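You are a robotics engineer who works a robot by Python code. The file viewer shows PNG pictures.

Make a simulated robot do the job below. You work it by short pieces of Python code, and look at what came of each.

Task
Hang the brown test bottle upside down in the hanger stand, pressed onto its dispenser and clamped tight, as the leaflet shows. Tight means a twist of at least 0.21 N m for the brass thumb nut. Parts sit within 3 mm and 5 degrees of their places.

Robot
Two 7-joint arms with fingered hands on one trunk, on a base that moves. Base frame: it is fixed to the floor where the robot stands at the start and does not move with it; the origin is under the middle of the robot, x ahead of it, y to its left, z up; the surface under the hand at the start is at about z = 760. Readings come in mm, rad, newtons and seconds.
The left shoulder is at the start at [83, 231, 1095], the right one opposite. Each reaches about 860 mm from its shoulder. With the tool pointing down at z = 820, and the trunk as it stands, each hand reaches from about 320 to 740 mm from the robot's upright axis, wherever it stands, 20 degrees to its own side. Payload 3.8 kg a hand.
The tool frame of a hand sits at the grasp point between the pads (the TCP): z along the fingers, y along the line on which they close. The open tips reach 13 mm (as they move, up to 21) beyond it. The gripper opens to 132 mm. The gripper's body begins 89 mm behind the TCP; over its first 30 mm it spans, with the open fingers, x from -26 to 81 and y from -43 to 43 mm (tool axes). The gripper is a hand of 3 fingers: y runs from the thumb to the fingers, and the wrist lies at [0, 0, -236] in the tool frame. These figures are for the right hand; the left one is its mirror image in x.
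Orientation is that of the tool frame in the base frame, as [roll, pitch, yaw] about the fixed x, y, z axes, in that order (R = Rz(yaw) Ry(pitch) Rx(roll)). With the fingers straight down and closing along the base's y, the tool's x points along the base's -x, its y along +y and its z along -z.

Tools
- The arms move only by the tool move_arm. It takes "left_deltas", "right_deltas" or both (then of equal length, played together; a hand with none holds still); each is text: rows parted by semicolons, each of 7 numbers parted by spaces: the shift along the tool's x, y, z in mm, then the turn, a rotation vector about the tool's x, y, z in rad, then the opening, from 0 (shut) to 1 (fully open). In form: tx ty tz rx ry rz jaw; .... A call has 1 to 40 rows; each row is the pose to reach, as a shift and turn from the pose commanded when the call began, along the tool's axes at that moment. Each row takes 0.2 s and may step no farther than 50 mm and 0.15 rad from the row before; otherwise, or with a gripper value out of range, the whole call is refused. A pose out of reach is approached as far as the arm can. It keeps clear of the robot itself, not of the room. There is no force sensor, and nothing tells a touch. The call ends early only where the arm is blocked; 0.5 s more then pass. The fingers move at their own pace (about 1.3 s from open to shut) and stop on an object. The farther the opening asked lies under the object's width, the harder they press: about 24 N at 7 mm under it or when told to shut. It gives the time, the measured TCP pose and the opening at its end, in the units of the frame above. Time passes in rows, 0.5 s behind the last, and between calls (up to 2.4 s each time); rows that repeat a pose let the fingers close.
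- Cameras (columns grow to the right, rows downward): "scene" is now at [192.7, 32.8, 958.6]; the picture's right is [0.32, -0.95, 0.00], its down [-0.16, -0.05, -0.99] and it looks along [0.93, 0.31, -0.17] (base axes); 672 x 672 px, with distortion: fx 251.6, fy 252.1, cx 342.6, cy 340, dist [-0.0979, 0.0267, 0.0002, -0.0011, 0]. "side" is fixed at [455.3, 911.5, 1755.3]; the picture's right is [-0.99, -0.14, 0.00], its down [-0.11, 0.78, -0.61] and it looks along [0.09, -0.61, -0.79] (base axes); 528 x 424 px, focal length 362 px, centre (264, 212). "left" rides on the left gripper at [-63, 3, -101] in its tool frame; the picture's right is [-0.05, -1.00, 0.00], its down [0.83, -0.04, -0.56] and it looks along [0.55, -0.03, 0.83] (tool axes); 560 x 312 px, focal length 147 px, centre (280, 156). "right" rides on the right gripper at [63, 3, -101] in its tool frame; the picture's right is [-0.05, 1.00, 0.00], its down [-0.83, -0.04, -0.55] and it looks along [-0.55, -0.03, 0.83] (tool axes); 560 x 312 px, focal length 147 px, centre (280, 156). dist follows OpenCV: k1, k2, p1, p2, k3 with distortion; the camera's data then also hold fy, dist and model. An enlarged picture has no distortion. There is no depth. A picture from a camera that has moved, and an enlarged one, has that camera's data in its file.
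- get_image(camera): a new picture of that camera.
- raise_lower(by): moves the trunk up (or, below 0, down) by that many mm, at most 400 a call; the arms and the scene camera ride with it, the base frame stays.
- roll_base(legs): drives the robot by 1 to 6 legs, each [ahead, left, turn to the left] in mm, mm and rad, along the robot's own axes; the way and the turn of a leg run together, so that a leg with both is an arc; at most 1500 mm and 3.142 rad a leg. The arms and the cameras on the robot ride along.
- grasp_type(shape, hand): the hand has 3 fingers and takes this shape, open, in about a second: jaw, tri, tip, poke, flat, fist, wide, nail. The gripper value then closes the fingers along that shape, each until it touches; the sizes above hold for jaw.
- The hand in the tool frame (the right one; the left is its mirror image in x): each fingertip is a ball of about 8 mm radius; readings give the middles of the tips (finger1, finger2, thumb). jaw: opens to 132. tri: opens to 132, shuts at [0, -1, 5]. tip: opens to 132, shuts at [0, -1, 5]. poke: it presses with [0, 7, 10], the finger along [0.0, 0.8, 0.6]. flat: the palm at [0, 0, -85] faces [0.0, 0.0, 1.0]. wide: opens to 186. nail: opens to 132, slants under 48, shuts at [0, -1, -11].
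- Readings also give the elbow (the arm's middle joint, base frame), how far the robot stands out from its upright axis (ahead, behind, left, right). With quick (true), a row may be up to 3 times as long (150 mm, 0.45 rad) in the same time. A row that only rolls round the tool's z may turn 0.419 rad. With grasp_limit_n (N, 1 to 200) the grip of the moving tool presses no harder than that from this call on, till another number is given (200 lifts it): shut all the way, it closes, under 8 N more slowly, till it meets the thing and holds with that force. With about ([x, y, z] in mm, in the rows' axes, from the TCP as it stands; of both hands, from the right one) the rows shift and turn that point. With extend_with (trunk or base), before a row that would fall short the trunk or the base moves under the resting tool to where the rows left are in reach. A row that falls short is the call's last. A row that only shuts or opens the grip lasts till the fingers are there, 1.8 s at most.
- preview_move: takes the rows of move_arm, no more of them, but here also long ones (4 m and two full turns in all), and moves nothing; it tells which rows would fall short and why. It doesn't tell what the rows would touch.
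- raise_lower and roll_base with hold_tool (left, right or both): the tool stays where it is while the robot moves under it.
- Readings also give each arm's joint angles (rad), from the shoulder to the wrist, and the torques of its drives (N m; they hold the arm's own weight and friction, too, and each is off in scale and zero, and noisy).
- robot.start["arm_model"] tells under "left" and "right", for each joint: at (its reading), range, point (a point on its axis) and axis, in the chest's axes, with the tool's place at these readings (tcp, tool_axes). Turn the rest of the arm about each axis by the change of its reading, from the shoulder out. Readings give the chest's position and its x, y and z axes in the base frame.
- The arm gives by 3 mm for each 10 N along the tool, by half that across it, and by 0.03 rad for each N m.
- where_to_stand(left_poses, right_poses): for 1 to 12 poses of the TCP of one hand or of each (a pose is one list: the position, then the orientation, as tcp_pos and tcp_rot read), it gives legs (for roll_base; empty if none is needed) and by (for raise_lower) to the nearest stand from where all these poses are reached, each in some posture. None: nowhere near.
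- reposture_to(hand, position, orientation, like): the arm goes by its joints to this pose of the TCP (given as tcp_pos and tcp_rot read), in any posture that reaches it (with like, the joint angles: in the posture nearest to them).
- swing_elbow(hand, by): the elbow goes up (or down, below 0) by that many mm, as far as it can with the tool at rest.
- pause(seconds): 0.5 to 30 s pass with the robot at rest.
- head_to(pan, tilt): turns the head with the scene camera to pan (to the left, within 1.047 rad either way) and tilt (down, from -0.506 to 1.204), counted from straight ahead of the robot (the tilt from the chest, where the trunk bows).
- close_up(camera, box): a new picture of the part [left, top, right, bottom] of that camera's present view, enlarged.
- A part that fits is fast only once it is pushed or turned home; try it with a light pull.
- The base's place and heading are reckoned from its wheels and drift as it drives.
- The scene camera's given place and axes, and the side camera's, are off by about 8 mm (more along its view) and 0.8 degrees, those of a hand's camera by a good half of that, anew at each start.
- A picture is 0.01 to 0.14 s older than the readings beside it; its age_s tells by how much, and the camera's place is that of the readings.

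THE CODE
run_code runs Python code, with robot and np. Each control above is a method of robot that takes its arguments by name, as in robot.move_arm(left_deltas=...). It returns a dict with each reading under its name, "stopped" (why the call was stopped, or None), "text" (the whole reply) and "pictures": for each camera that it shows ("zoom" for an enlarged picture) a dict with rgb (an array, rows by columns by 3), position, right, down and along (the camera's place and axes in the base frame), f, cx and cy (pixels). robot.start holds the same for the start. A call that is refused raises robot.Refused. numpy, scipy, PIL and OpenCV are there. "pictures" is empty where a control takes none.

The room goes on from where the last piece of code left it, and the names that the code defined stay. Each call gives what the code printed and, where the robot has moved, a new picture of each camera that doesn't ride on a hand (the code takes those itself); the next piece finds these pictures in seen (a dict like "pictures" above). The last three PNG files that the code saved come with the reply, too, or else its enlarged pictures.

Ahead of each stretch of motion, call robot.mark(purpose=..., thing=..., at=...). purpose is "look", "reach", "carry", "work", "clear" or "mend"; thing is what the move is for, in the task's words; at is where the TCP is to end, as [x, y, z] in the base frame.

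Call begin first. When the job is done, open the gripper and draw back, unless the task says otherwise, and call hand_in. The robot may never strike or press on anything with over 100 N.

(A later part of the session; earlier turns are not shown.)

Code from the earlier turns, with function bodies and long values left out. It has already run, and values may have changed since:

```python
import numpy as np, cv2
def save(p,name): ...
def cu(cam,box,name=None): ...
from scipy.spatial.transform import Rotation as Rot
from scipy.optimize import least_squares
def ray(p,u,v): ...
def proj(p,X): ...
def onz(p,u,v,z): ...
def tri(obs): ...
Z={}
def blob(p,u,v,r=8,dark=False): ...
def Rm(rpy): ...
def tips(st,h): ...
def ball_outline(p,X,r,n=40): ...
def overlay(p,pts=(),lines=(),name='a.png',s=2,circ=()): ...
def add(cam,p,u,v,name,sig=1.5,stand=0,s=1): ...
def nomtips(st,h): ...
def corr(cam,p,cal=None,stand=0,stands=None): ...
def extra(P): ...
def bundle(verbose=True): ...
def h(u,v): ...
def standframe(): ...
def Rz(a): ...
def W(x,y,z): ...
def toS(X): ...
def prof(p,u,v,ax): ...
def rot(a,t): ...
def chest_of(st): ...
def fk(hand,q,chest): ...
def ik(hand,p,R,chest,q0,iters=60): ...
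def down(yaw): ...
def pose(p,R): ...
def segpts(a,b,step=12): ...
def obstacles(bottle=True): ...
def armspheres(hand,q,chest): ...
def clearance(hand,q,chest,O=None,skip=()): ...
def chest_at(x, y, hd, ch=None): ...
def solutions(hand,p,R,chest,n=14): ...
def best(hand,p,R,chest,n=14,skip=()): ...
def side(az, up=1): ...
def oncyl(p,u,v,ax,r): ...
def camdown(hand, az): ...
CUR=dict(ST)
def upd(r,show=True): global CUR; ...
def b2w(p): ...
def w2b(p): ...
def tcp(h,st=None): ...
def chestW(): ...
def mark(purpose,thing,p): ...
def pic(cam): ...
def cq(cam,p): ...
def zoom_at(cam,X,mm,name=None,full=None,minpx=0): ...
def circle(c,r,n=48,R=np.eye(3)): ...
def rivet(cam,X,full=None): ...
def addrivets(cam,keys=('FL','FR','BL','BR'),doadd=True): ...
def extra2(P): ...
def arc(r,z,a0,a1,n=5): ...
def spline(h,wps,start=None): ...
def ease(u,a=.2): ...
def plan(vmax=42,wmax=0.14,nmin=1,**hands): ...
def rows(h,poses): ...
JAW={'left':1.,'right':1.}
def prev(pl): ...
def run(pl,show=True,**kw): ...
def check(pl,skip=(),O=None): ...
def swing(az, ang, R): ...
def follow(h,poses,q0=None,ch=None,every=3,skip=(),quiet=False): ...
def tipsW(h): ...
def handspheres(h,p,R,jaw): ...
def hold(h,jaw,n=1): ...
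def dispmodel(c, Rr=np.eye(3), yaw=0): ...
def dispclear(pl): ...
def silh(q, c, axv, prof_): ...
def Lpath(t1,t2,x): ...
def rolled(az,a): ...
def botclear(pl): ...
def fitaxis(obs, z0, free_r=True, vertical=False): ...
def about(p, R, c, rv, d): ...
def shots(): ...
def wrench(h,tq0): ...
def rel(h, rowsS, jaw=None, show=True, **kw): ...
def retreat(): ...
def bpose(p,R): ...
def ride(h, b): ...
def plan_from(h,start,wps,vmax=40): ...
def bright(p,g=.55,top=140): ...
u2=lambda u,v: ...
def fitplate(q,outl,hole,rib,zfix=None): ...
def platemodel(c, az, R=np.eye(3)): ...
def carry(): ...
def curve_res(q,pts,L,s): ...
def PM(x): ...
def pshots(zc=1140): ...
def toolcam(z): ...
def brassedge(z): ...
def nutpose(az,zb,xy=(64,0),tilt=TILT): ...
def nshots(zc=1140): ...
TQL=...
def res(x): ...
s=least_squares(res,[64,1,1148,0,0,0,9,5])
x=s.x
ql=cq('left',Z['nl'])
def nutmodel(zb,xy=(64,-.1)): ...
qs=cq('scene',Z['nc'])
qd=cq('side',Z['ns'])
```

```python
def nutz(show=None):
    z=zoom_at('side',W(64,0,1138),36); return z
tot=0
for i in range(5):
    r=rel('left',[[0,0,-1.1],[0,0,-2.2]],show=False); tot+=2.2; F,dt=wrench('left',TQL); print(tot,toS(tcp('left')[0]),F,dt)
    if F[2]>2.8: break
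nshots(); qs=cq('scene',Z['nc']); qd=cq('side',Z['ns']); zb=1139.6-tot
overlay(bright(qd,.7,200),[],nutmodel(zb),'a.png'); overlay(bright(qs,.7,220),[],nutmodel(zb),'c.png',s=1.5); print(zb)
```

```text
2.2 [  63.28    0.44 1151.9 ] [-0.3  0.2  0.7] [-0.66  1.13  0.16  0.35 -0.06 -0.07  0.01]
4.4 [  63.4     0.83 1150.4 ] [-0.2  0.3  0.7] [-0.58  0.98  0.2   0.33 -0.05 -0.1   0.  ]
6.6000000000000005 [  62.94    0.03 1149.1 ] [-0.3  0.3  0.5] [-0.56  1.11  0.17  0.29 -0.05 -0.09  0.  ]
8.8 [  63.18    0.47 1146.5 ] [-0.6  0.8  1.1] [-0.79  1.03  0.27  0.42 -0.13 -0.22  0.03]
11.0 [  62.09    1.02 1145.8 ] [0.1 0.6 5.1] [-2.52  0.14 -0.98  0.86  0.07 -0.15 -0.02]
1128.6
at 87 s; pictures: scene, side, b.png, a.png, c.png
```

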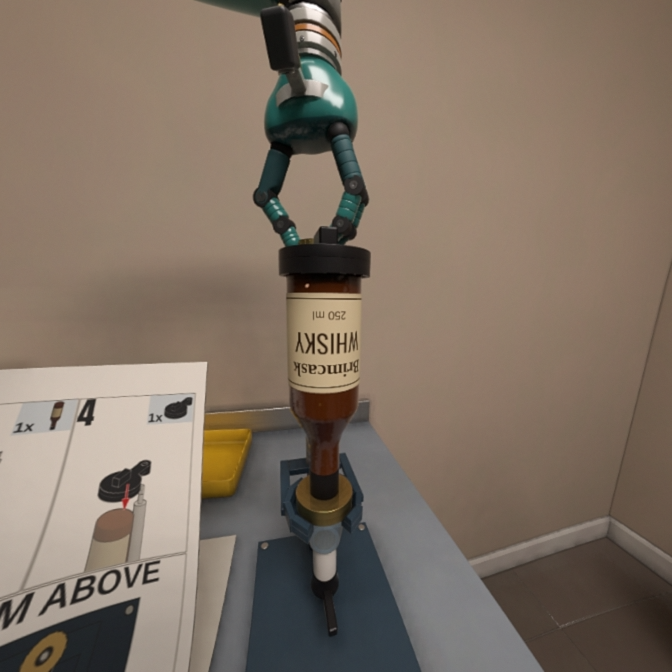

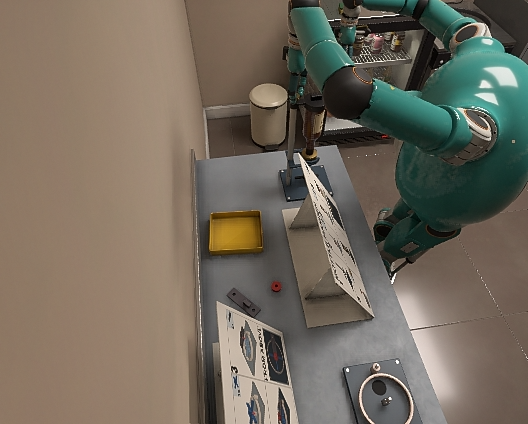

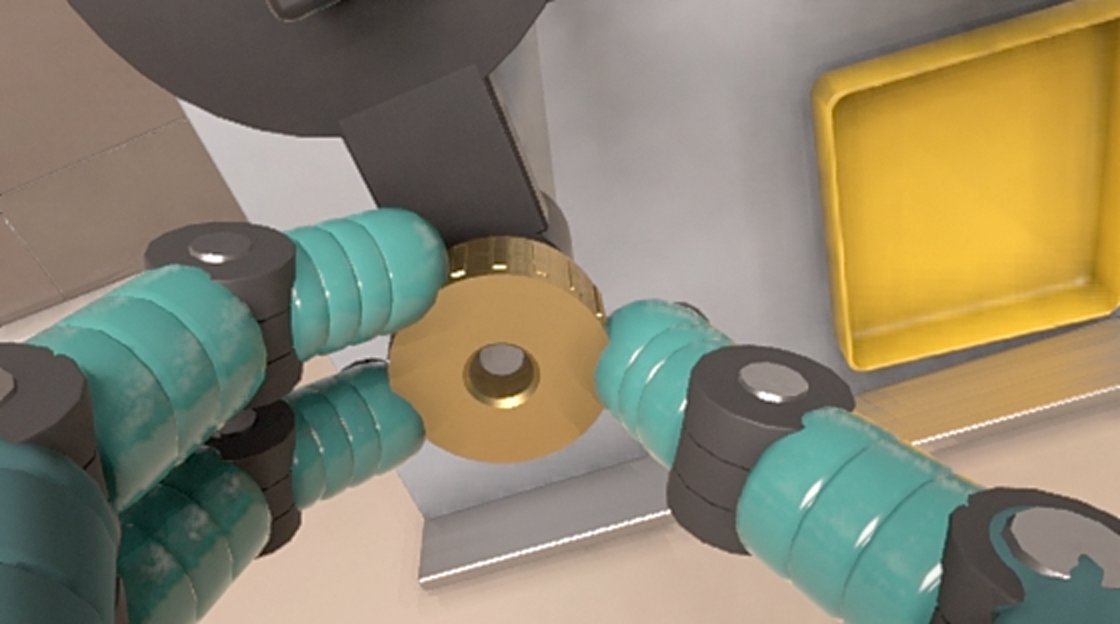

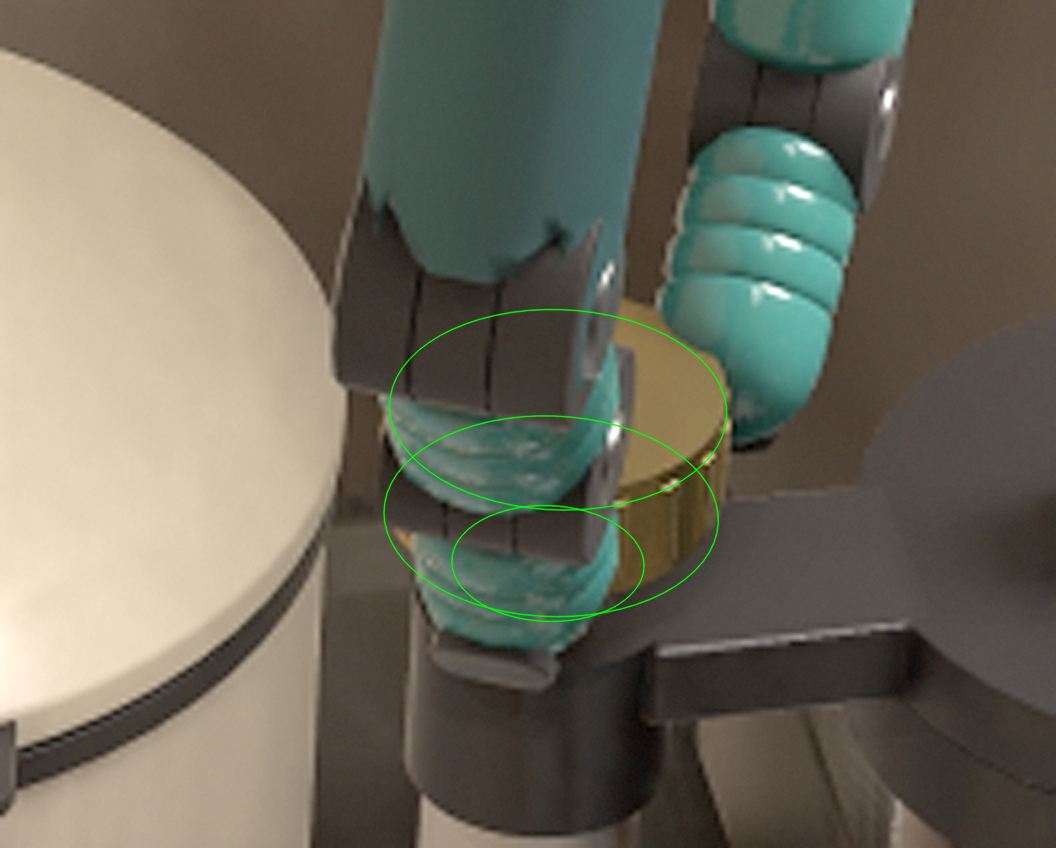

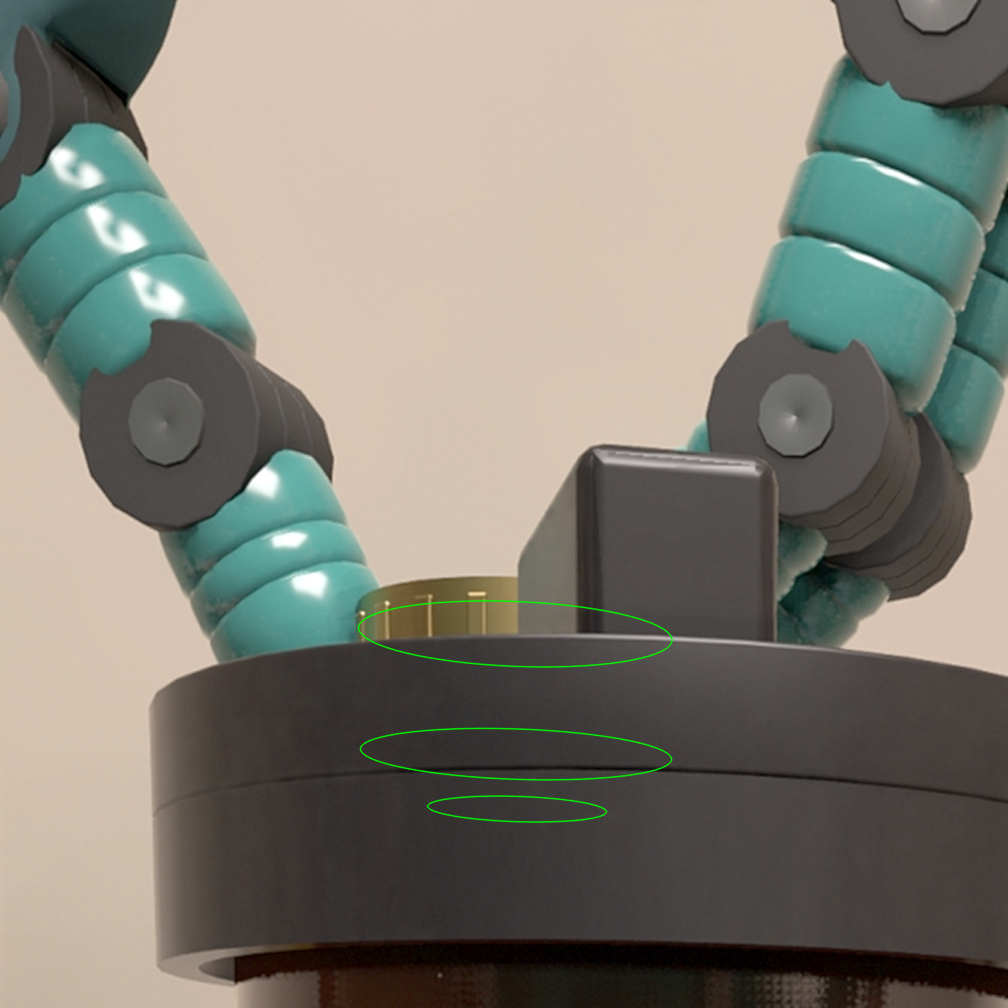

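```python
NC=np.array([0.9,1.3,0.3])
def turn_rows(ang,n,dz,axis=None,jaw=0.0,c=None):
    p,R=tcp('left'); c=NC if c is None else c; a=R.T@[0,0,-1.] if axis is None else np.array(axis,float); out=[]
    ss=ease(np.arange(1,n+1)/n,.06) if n>8 else np.arange(1,n+1)/n
    for s in ss:
        Q=rot(a,ang*s); t=c-Q@c+a*dz*s; out.append('%.2f %.2f %.2f %.4f %.4f %.4f %.3f'%(*t,*(a*ang*s),jaw))
    return '; '.join(out)
txt=turn_rows(5.5,40,1.1)
r=robot.preview_move(left_deltas=txt); print(r['text'][:300])
def nutheight(name='c.png',zb=1130):
    z=zoom_at('scene',W(64,8,1143),22); q=cq('scene',z); overlay(bright(q,.7,220),[],nutmodel(zb)[2:]+[circle(W(0,-.5,1125.4),35,200)],name,s=1); return z
if 'every row' in r['text']:
    z0=nutheight('a.png',1130.6)
    mark('work','brass thumb nut',tcp('left')[0]-[0,0,5])
    r=upd(robot.move_arm(left_deltas=txt)); print(wrench('left',TQL),CUR['left_fingertips'])
    z1=nutheight('c.png',1130.6)
    z=cu('left',[200,90,380,190]); overlay(bright(cq('left',z),.7,220),[],[],'b.png')
```

```text
every row is in reach
left fingertips at the last pose, as now bent (base frame): [[504.0, 6.0, 1139.0], [525.0, 18.0, 1139.0], [492.0, 42.0, 1139.0]]
stopped: None t 95.7
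left S [  61.9    0.5 1144.4] z [0.037, 0.002, -0.999] w 21.5 q [1.897, 1.018, -1.196, 1.655, -1.258, 1.791, -2.712] elb [  48.  293. 1308.]
right S [-205.6 -385.   997.3] z [0.004, 0.002, -1.0] w 55.5 q [1.075, 1.285, -0.649, 1.887, 1.566, -1.799, -1.223] elb [-495. -430. 1166.]
(array([0.5, 0.6, 3.8]), array([-1.64,  0.25, -0.35,  1.69,  0.09, -0.18, -0.09])) [[-12.1, 17.6, 5.0], [12.0, 19.3, 5.0], [-0.1, -18.9, 3.6]]
at 96 s; pictures: scene, side, a.png, c.png, b.png
```

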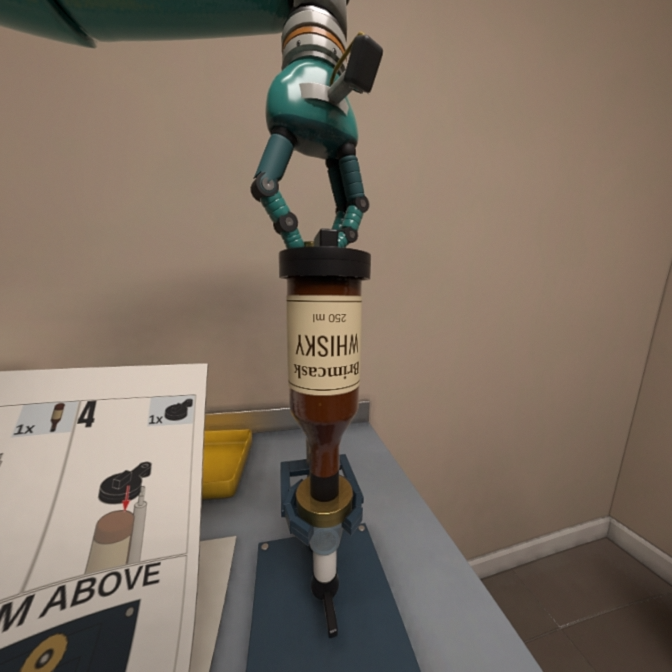

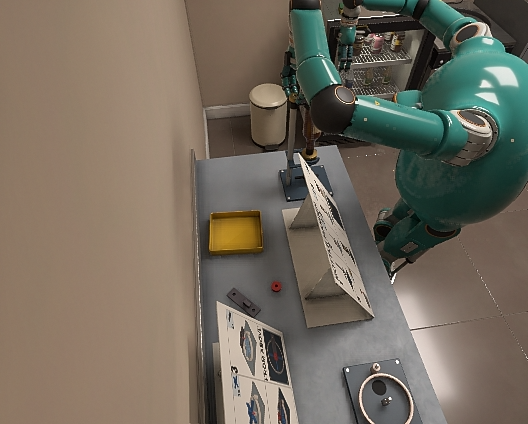

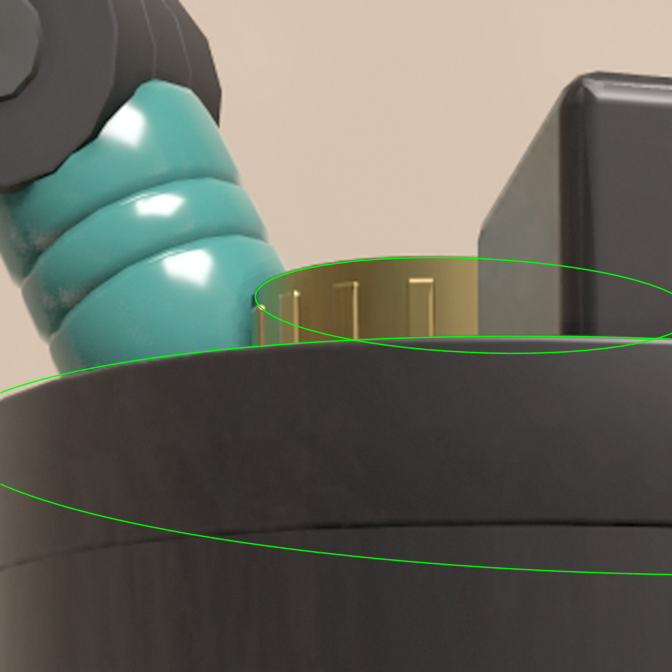

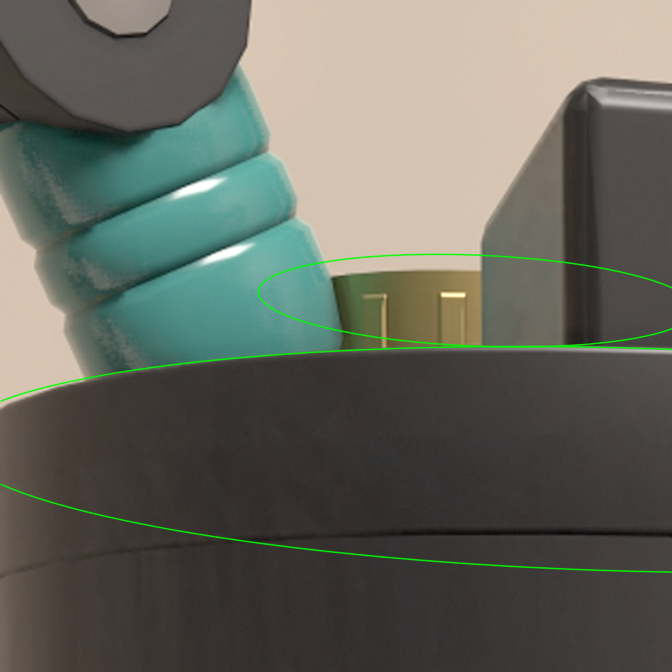

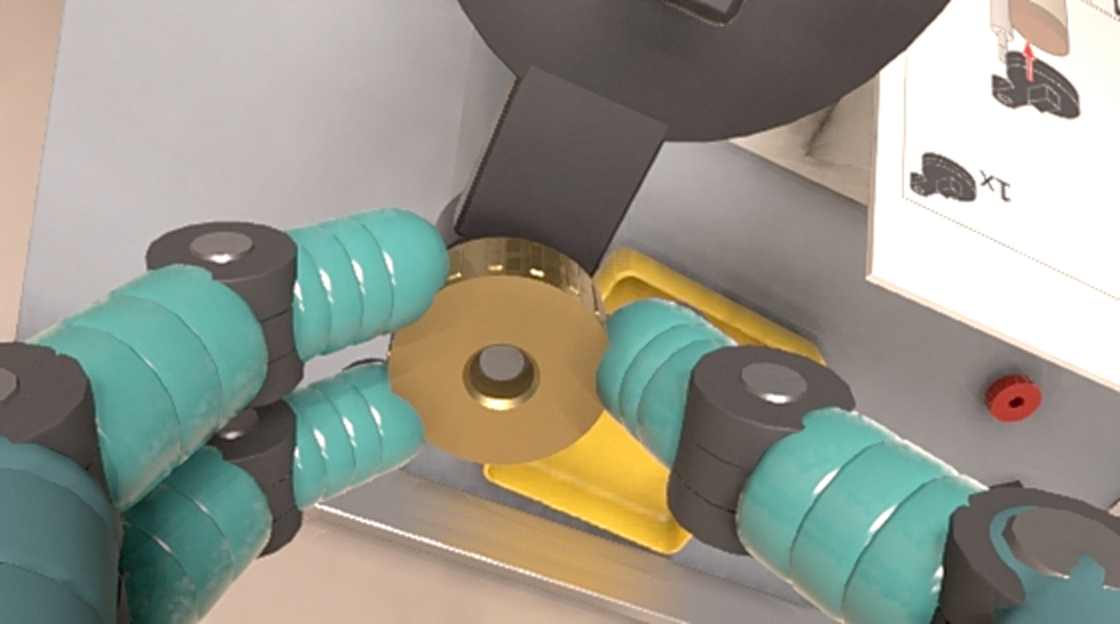

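```python
def stroke(first=None,back=5.55,fwd=5.55,dz=1.1,lim=16,jo=.25,close=True):
    # rows about the nut's axis; first=(shift,rotvec) of that point in the tool frame before winding back
    t0,Q0=(np.zeros(3),np.eye(3)) if first is None else (np.array(first[0],float),Rot.from_rotvec(first[1]).as_matrix())
    L=[]
    def row(t,a,j):
        rv=np.array([0,0,a]) if first is None else Rot.from_matrix(Q0@Rz(a)).as_rotvec()
        L.append('%.2f %.2f %.2f %.4f %.4f %.4f %.3f'%(*t,*rv,j))
    row(t0,0,jo)
    n=int(np.ceil(back/0.40))
    for i in range(1,n+1): row(t0,-back*i/n,jo)
    if close:
        row(t0,-back,0); n=int(np.ceil(fwd/0.40))
        for i in range(1,n+1): row(t0+[0,0,dz*i/n],-back+fwd*i/n,0)
    return robot.move_arm(left_deltas='; '.join(L),about=[float(x) for x in NC],grasp_limit_n=lim)
p,R=tcp('left'); a=R.T@[0,0,-1.]; rv=np.cross([0,0,1.],a); print('untilt',np.degrees(rv))
r=robot.move_arm(left_deltas='0 0 -0.8 0 0 0 0.25; 0 0 -1.8 %.4f %.4f 0 0.25'%(rv[0],rv[1]),about=[float(x) for x in NC]); JAW['left']=.25; upd(r)
TQ0=np.array(CUR['left_joint torques']); print(TQ0,CUR['left_fingertips'])
z=cu('left',[200,90,380,190]); overlay(bright(cq('left',z),.7,220),[],[],'b.png'); nutheight('c.png',1129.5)
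```

```text
untilt [ 0.61 -2.    0.  ]
stopped: None t 97.2
left S [  62.4    0.5 1144.7] z [0.0, 0.003, -1.0] w 32.0 q [1.888, 1.014, -1.19, 1.625, -1.234, 1.799, -2.728] elb [  51.  287. 1306.]
right S [-205.4 -385.3  997.4] z [0.004, 0.0, -1.0] w 55.5 q [1.077, 1.286, -0.649, 1.887, 1.566, -1.799, -1.223] elb [-495. -430. 1166.]
[14.68  4.39  6.76 -1.17  0.17  0.1  -0.02] [[-11.9, 24.2, 4.9], [12.1, 25.4, 5.8], [-0.3, -24.7, 4.3]]
at 97 s; pictures: scene, side, b.png, c.png
```

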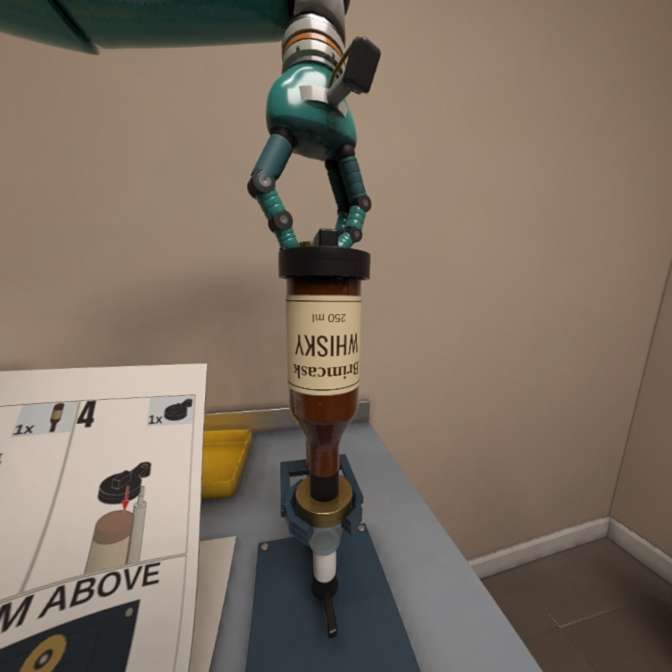

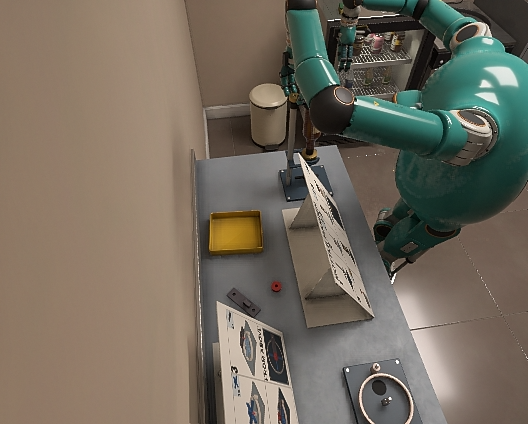

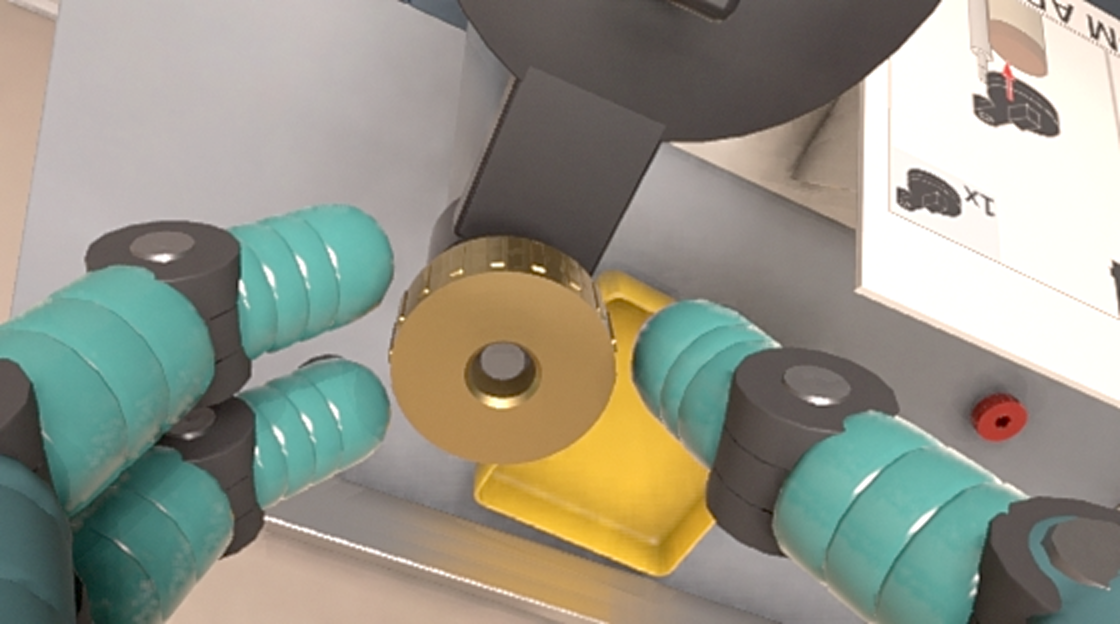

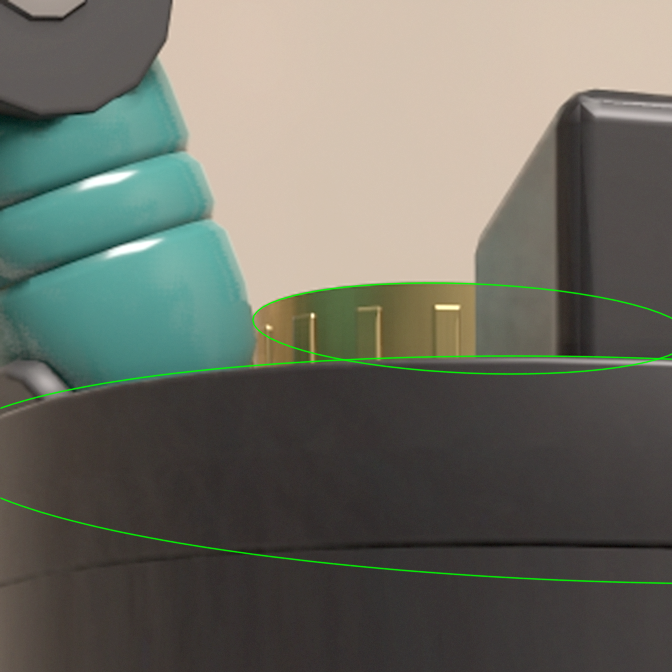

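```python
def after(zb):
    JAW['left']=0; print(wrench('left',TQ0),CUR['left_fingertips'])
    z=cu('left',[200,90,380,190]); overlay(bright(cq('left',z),.7,220),[],[],'b.png'); nutheight('c.png',zb)
try:
    r=upd(stroke(jo=.28)); after(1128.4)
except robot.Refused as e: print('refused',e)
```

```text
stopped: None t 104.7
left S [  61.8   -0.  1145.3] z [-0.002, 0.004, -1.0] w 20.4 q [1.881, 1.016, -1.175, 1.628, -1.236, 1.808, -2.731] elb [  54.  288. 1300.]
right S [-205.6 -385.2  997.4] z [0.004, 0.0, -1.0] w 55.5 q [1.079, 1.288, -0.648, 1.89, 1.567, -1.799, -1.223] elb [-491. -431. 1167.]
(array([ 0.6, -0.1,  4.4]), array([-2.08, -1.52, -1.02, -0.01,  0.15,  0.04, -0.04])) [[-12.7, 18.3, 5.3], [11.7, 18.7, 4.9], [0.1, -17.4, 3.4]]
at 105 s; pictures: scene, side, b.png, c.png
```

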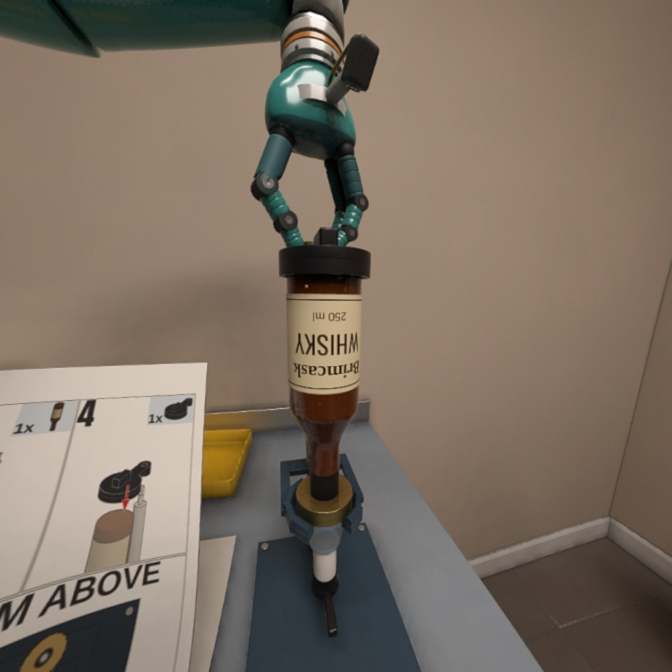

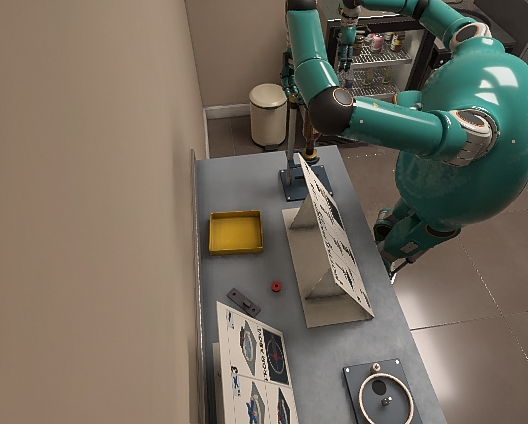

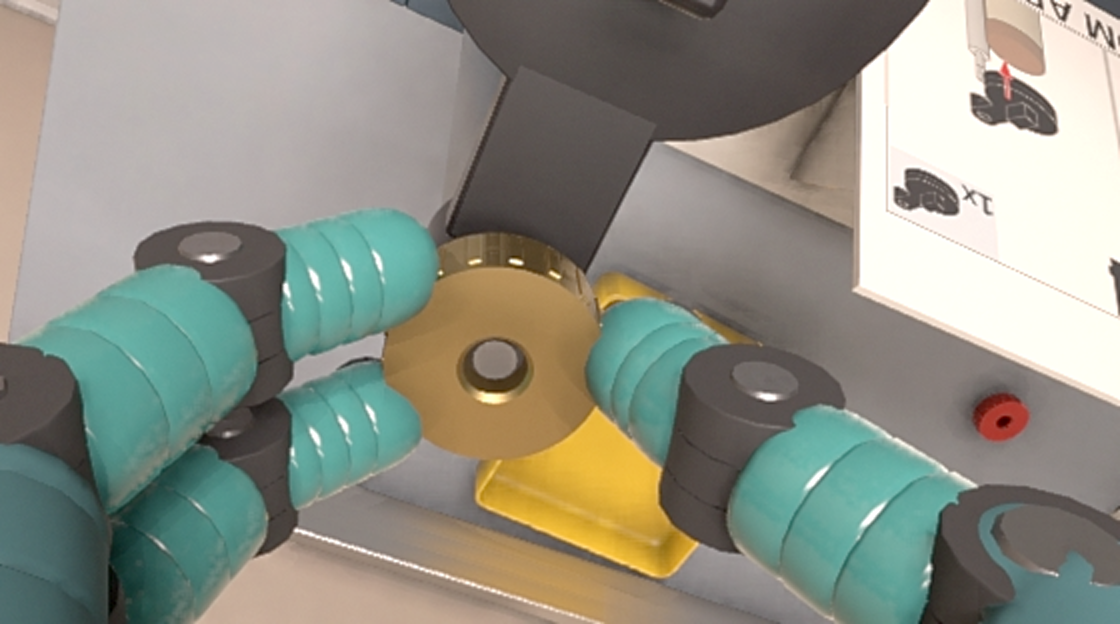

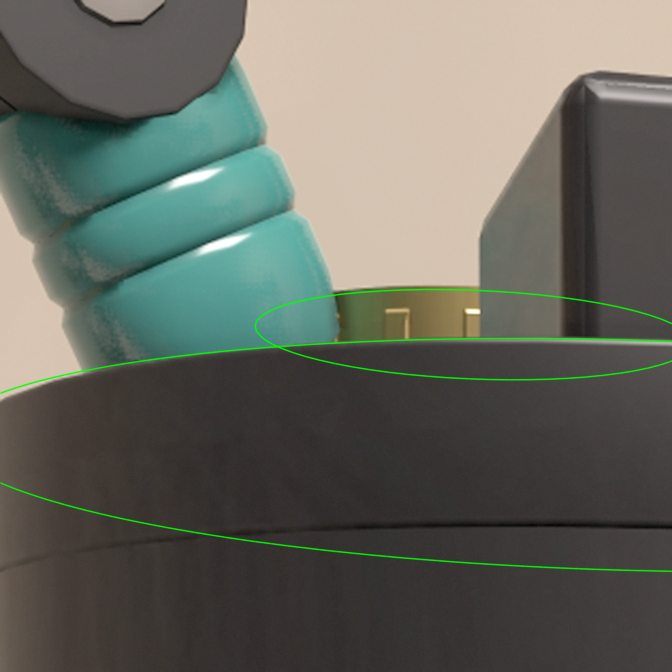

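```python
r=upd(stroke(jo=.28)); after(1127.4)
```

```text
stopped: None t 112.9
left S [  60.3   -0.6 1142.3] z [0.002, 0.0, -1.0] w 20.4 q [1.89, 1.021, -1.189, 1.637, -1.236, 1.794, -2.728] elb [  54.  290. 1304.]
right S [-205.6 -385.4  997.2] z [0.004, 0.002, -1.0] w 55.5 q [1.079, 1.288, -0.646, 1.89, 1.567, -1.801, -1.222] elb [-494. -427. 1163.]
(array([-0.7, -1.2,  1.2]), array([-0.87,  0.35, -0.76, -0.51, -0.12,  0.3 ,  0.03])) [[-12.3, 16.9, 4.5], [11.7, 18.7, 4.9], [0.0, -19.1, 4.6]]
at 113 s; pictures: scene, side, b.png, c.png
```

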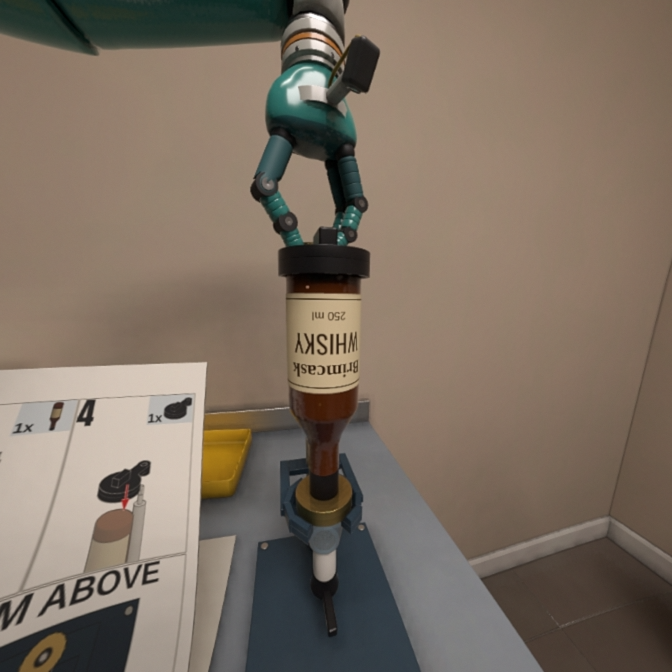

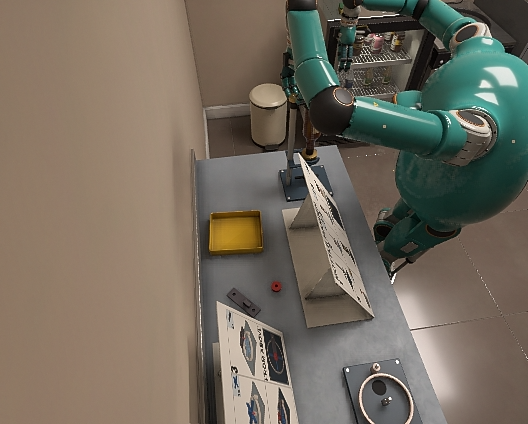

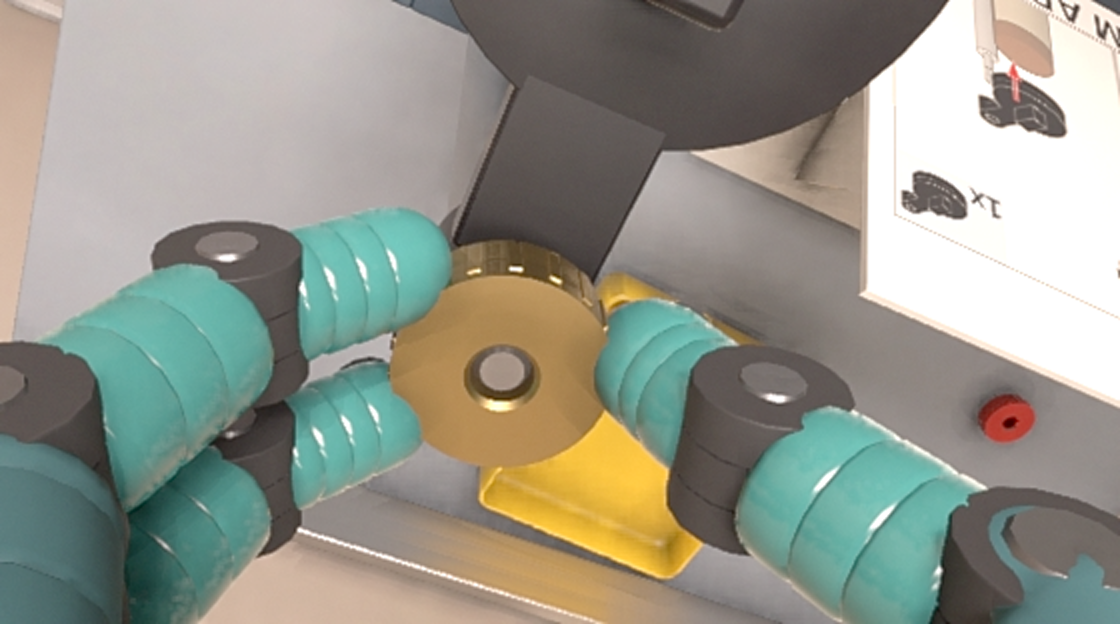

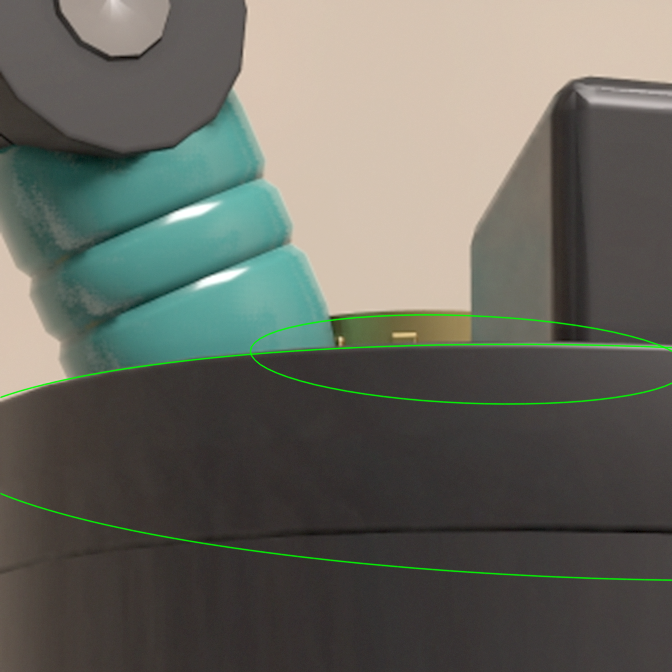

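```python
r=upd(stroke(jo=.28,dz=0.7)); after(1126.5)
z=zoom_at('side',W(64,0,1130),36); overlay(bright(cq('side',z),.6,200),[],[],'a.png')
```

```text
stopped: None t 121.0
left S [  62.4   -1.2 1141.7] z [-0.006, 0.002, -1.0] w 18.9 q [1.88, 1.019, -1.176, 1.637, -1.237, 1.799, -2.73] elb [  52.  286. 1301.]
right S [-205.4 -385.6  997. ] z [0.004, 0.002, -1.0] w 55.5 q [1.079, 1.288, -0.646, 1.89, 1.567, -1.801, -1.222] elb [-494. -427. 1163.]
(array([-0. , -1.8,  1.1]), array([-0.9 , -0.38, -0.42, -0.38,  0.04,  0.44, -0.04])) [[-12.3, 16.9, 4.5], [11.7, 18.7, 4.9], [0.0, -19.1, 4.6]]
at 121 s; pictures: scene, side, b.png, c.png, a.png
```

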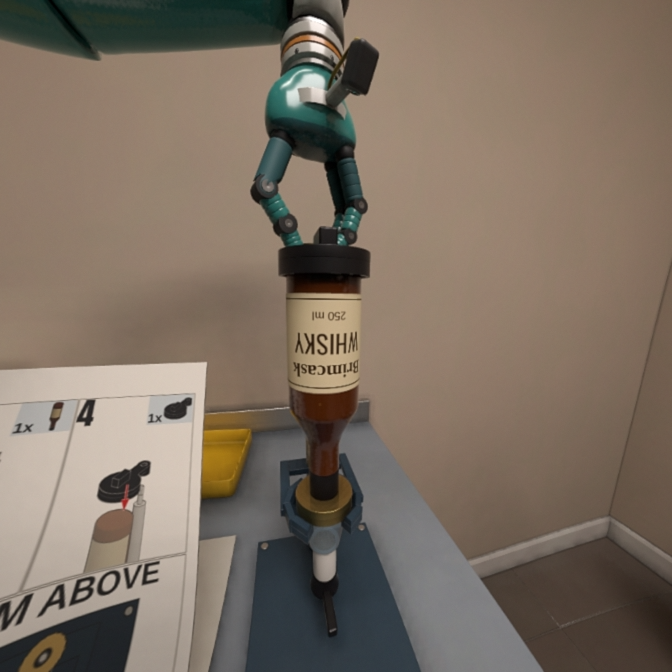

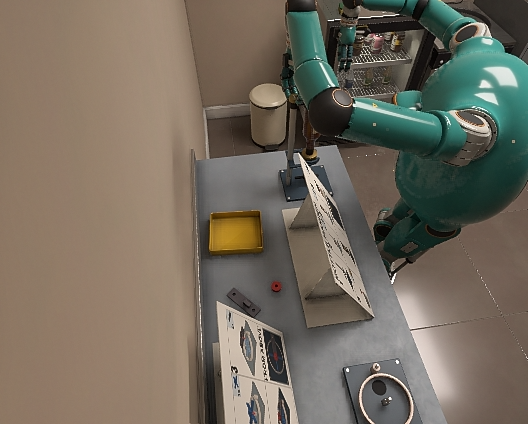

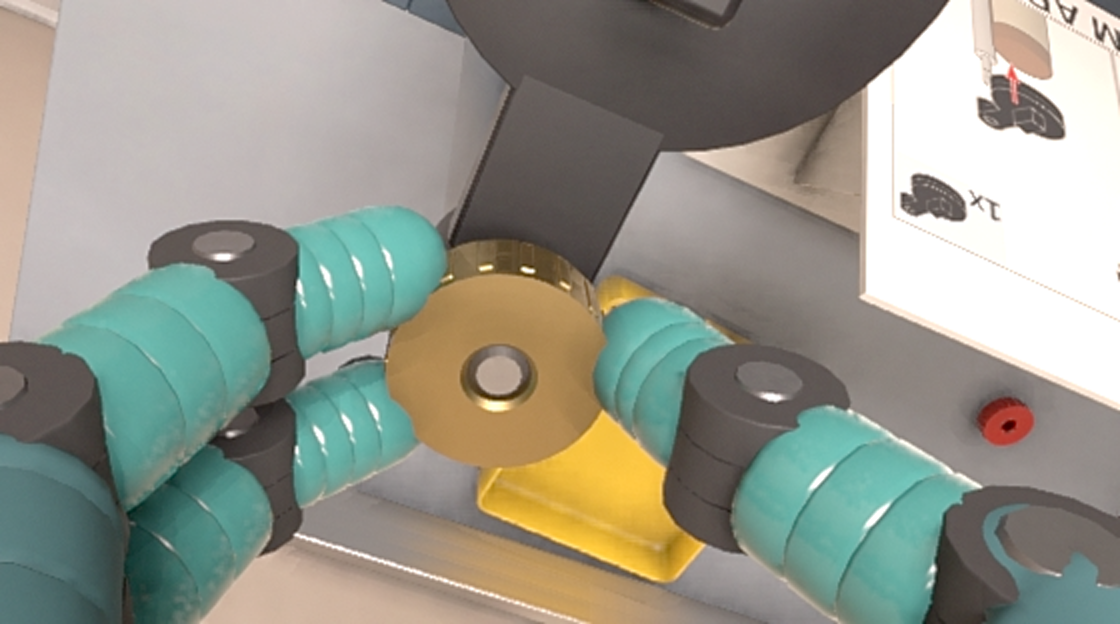

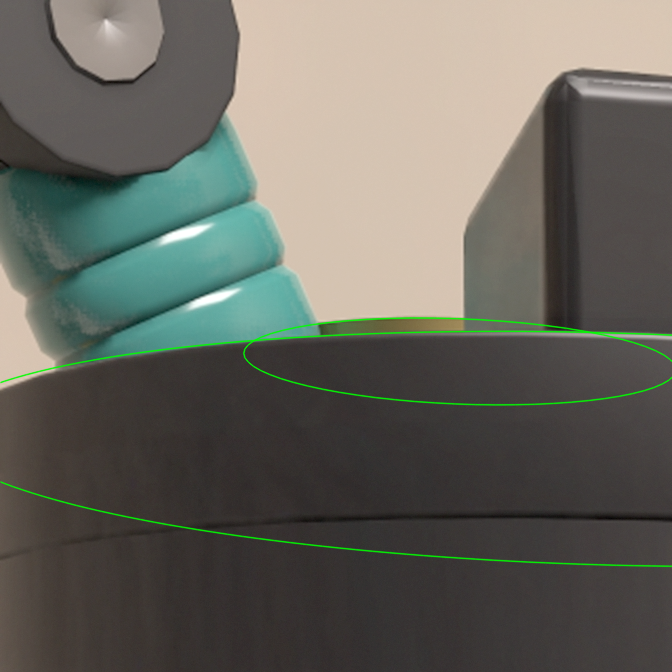

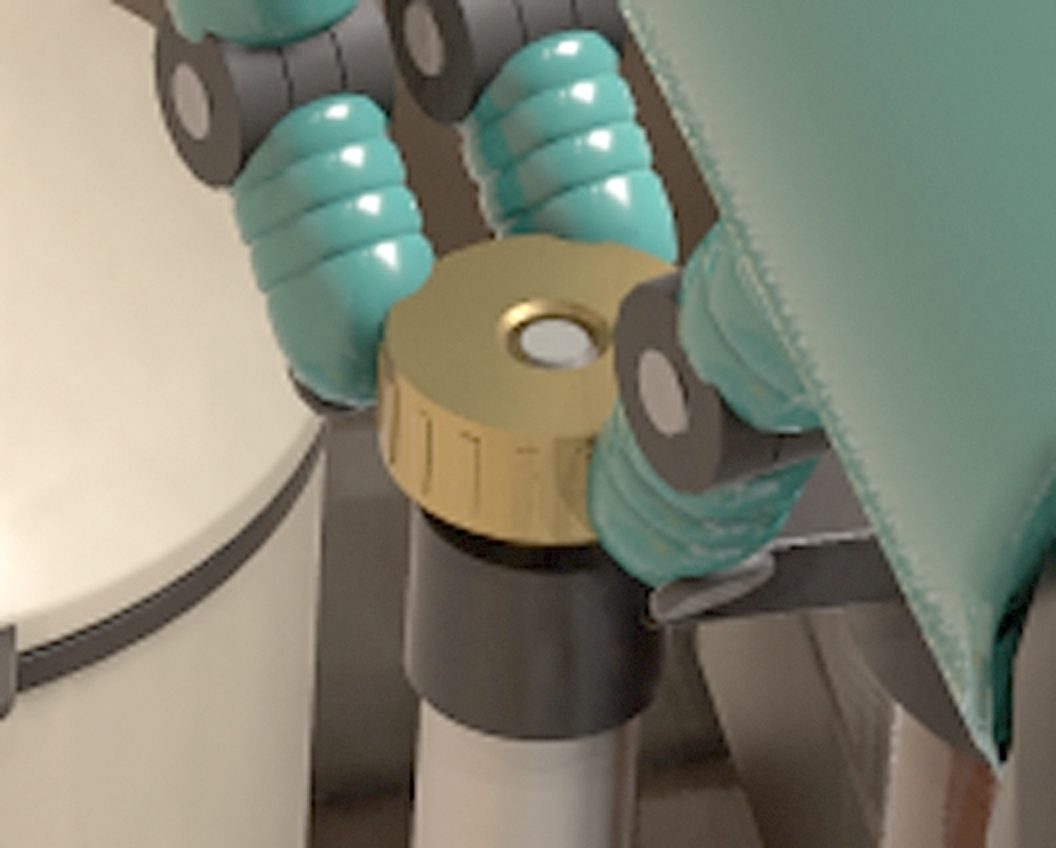

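```python
def stroke2(up,back,fwd,dz,lim=16,jo=.28):
    L=[]; row=lambda z,a,j:L.append('0 0 %.2f 0 0 %.4f %.3f'%(z,a,j))
    row(0,0,jo); n=int(np.ceil(back/0.40))
    for i in range(1,n+1): row(-up*i/n,-back*i/n,jo)
    row(-up,-back,0); n=int(np.ceil(fwd/0.40))
    for i in range(1,n+1): row(-up+dz*i/n,-back+fwd*i/n,0)
    return robot.move_arm(left_deltas='; '.join(L),about=[float(x) for x in NC],grasp_limit_n=lim)
def twist(a,n,dz=0,**kw):
    r=robot.move_arm(left_deltas='; '.join('0 0 %.2f 0 0 %.4f 0'%(dz*i/n,a*i/n) for i in range(1,n+1)),about=[float(x) for x in NC],**kw); upd(r,False)
    print('stopped',r['stopped'],'q7',CUR['left_joint angles'][6],'tq7',CUR['left_joint torques'][6],'z',round(tcp('left')[0][2],1),'w',CUR['left_grip_width'],wrench('left',TQ0)[0]); return r
r=upd(stroke2(0.8,5.55,3.0,0.4)); JAW['left']=0; print(CUR['left_joint torques'])
for i in range(3):
    if abs(CUR['left_joint torques'][6])>0.15: break
    twist(0.85,3,0.1)
after(1125.4)
z=zoom_at('side',W(64,0,1130),36); overlay(bright(cq('side',z),.6,200),[],[],'a.png')
```

```text
stopped: None t 127.8
left S [  66.4   -2.5 1142.3] z [0.004, 0.002, -1.0] w 21.8 q [2.061, 1.044, -1.463, 1.62, -1.124, 1.648, -0.25] elb [  36.  294. 1346.]
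right S [-205.2 -385.6  997.2] z [0.004, 0.002, -1.0] w 55.5 q [1.075, 1.285, -0.649, 1.887, 1.566, -1.799, -1.225] elb [-496. -430. 1168.]
[13.62, 2.41, 6.55, -1.59, 0.71, 0.54, -0.09]
stopped None q7 -1.066 tq7 -0.03 z 1143.0 w 21.8 [ 1.4 -3.6  0.6]
stopped None q7 -1.892 tq7 -0.09 z 1141.2 w 22.0 [-1.2 -1.7  0.3]
stopped None q7 -2.716 tq7 -0.22 z 1141.4 w 21.9 [-4.  -0.4  0.6]
(array([-4. , -0.4,  0.6]), array([-0.69,  1.06, -0.09, -0.65, -0.92,  0.18, -0.2 ])) [[-11.5, 15.9, 4.8], [12.2, 20.1, 5.5], [0.0, -19.1, 4.6]]
at 131 s; pictures: scene, side, b.png, c.png, a.png
```

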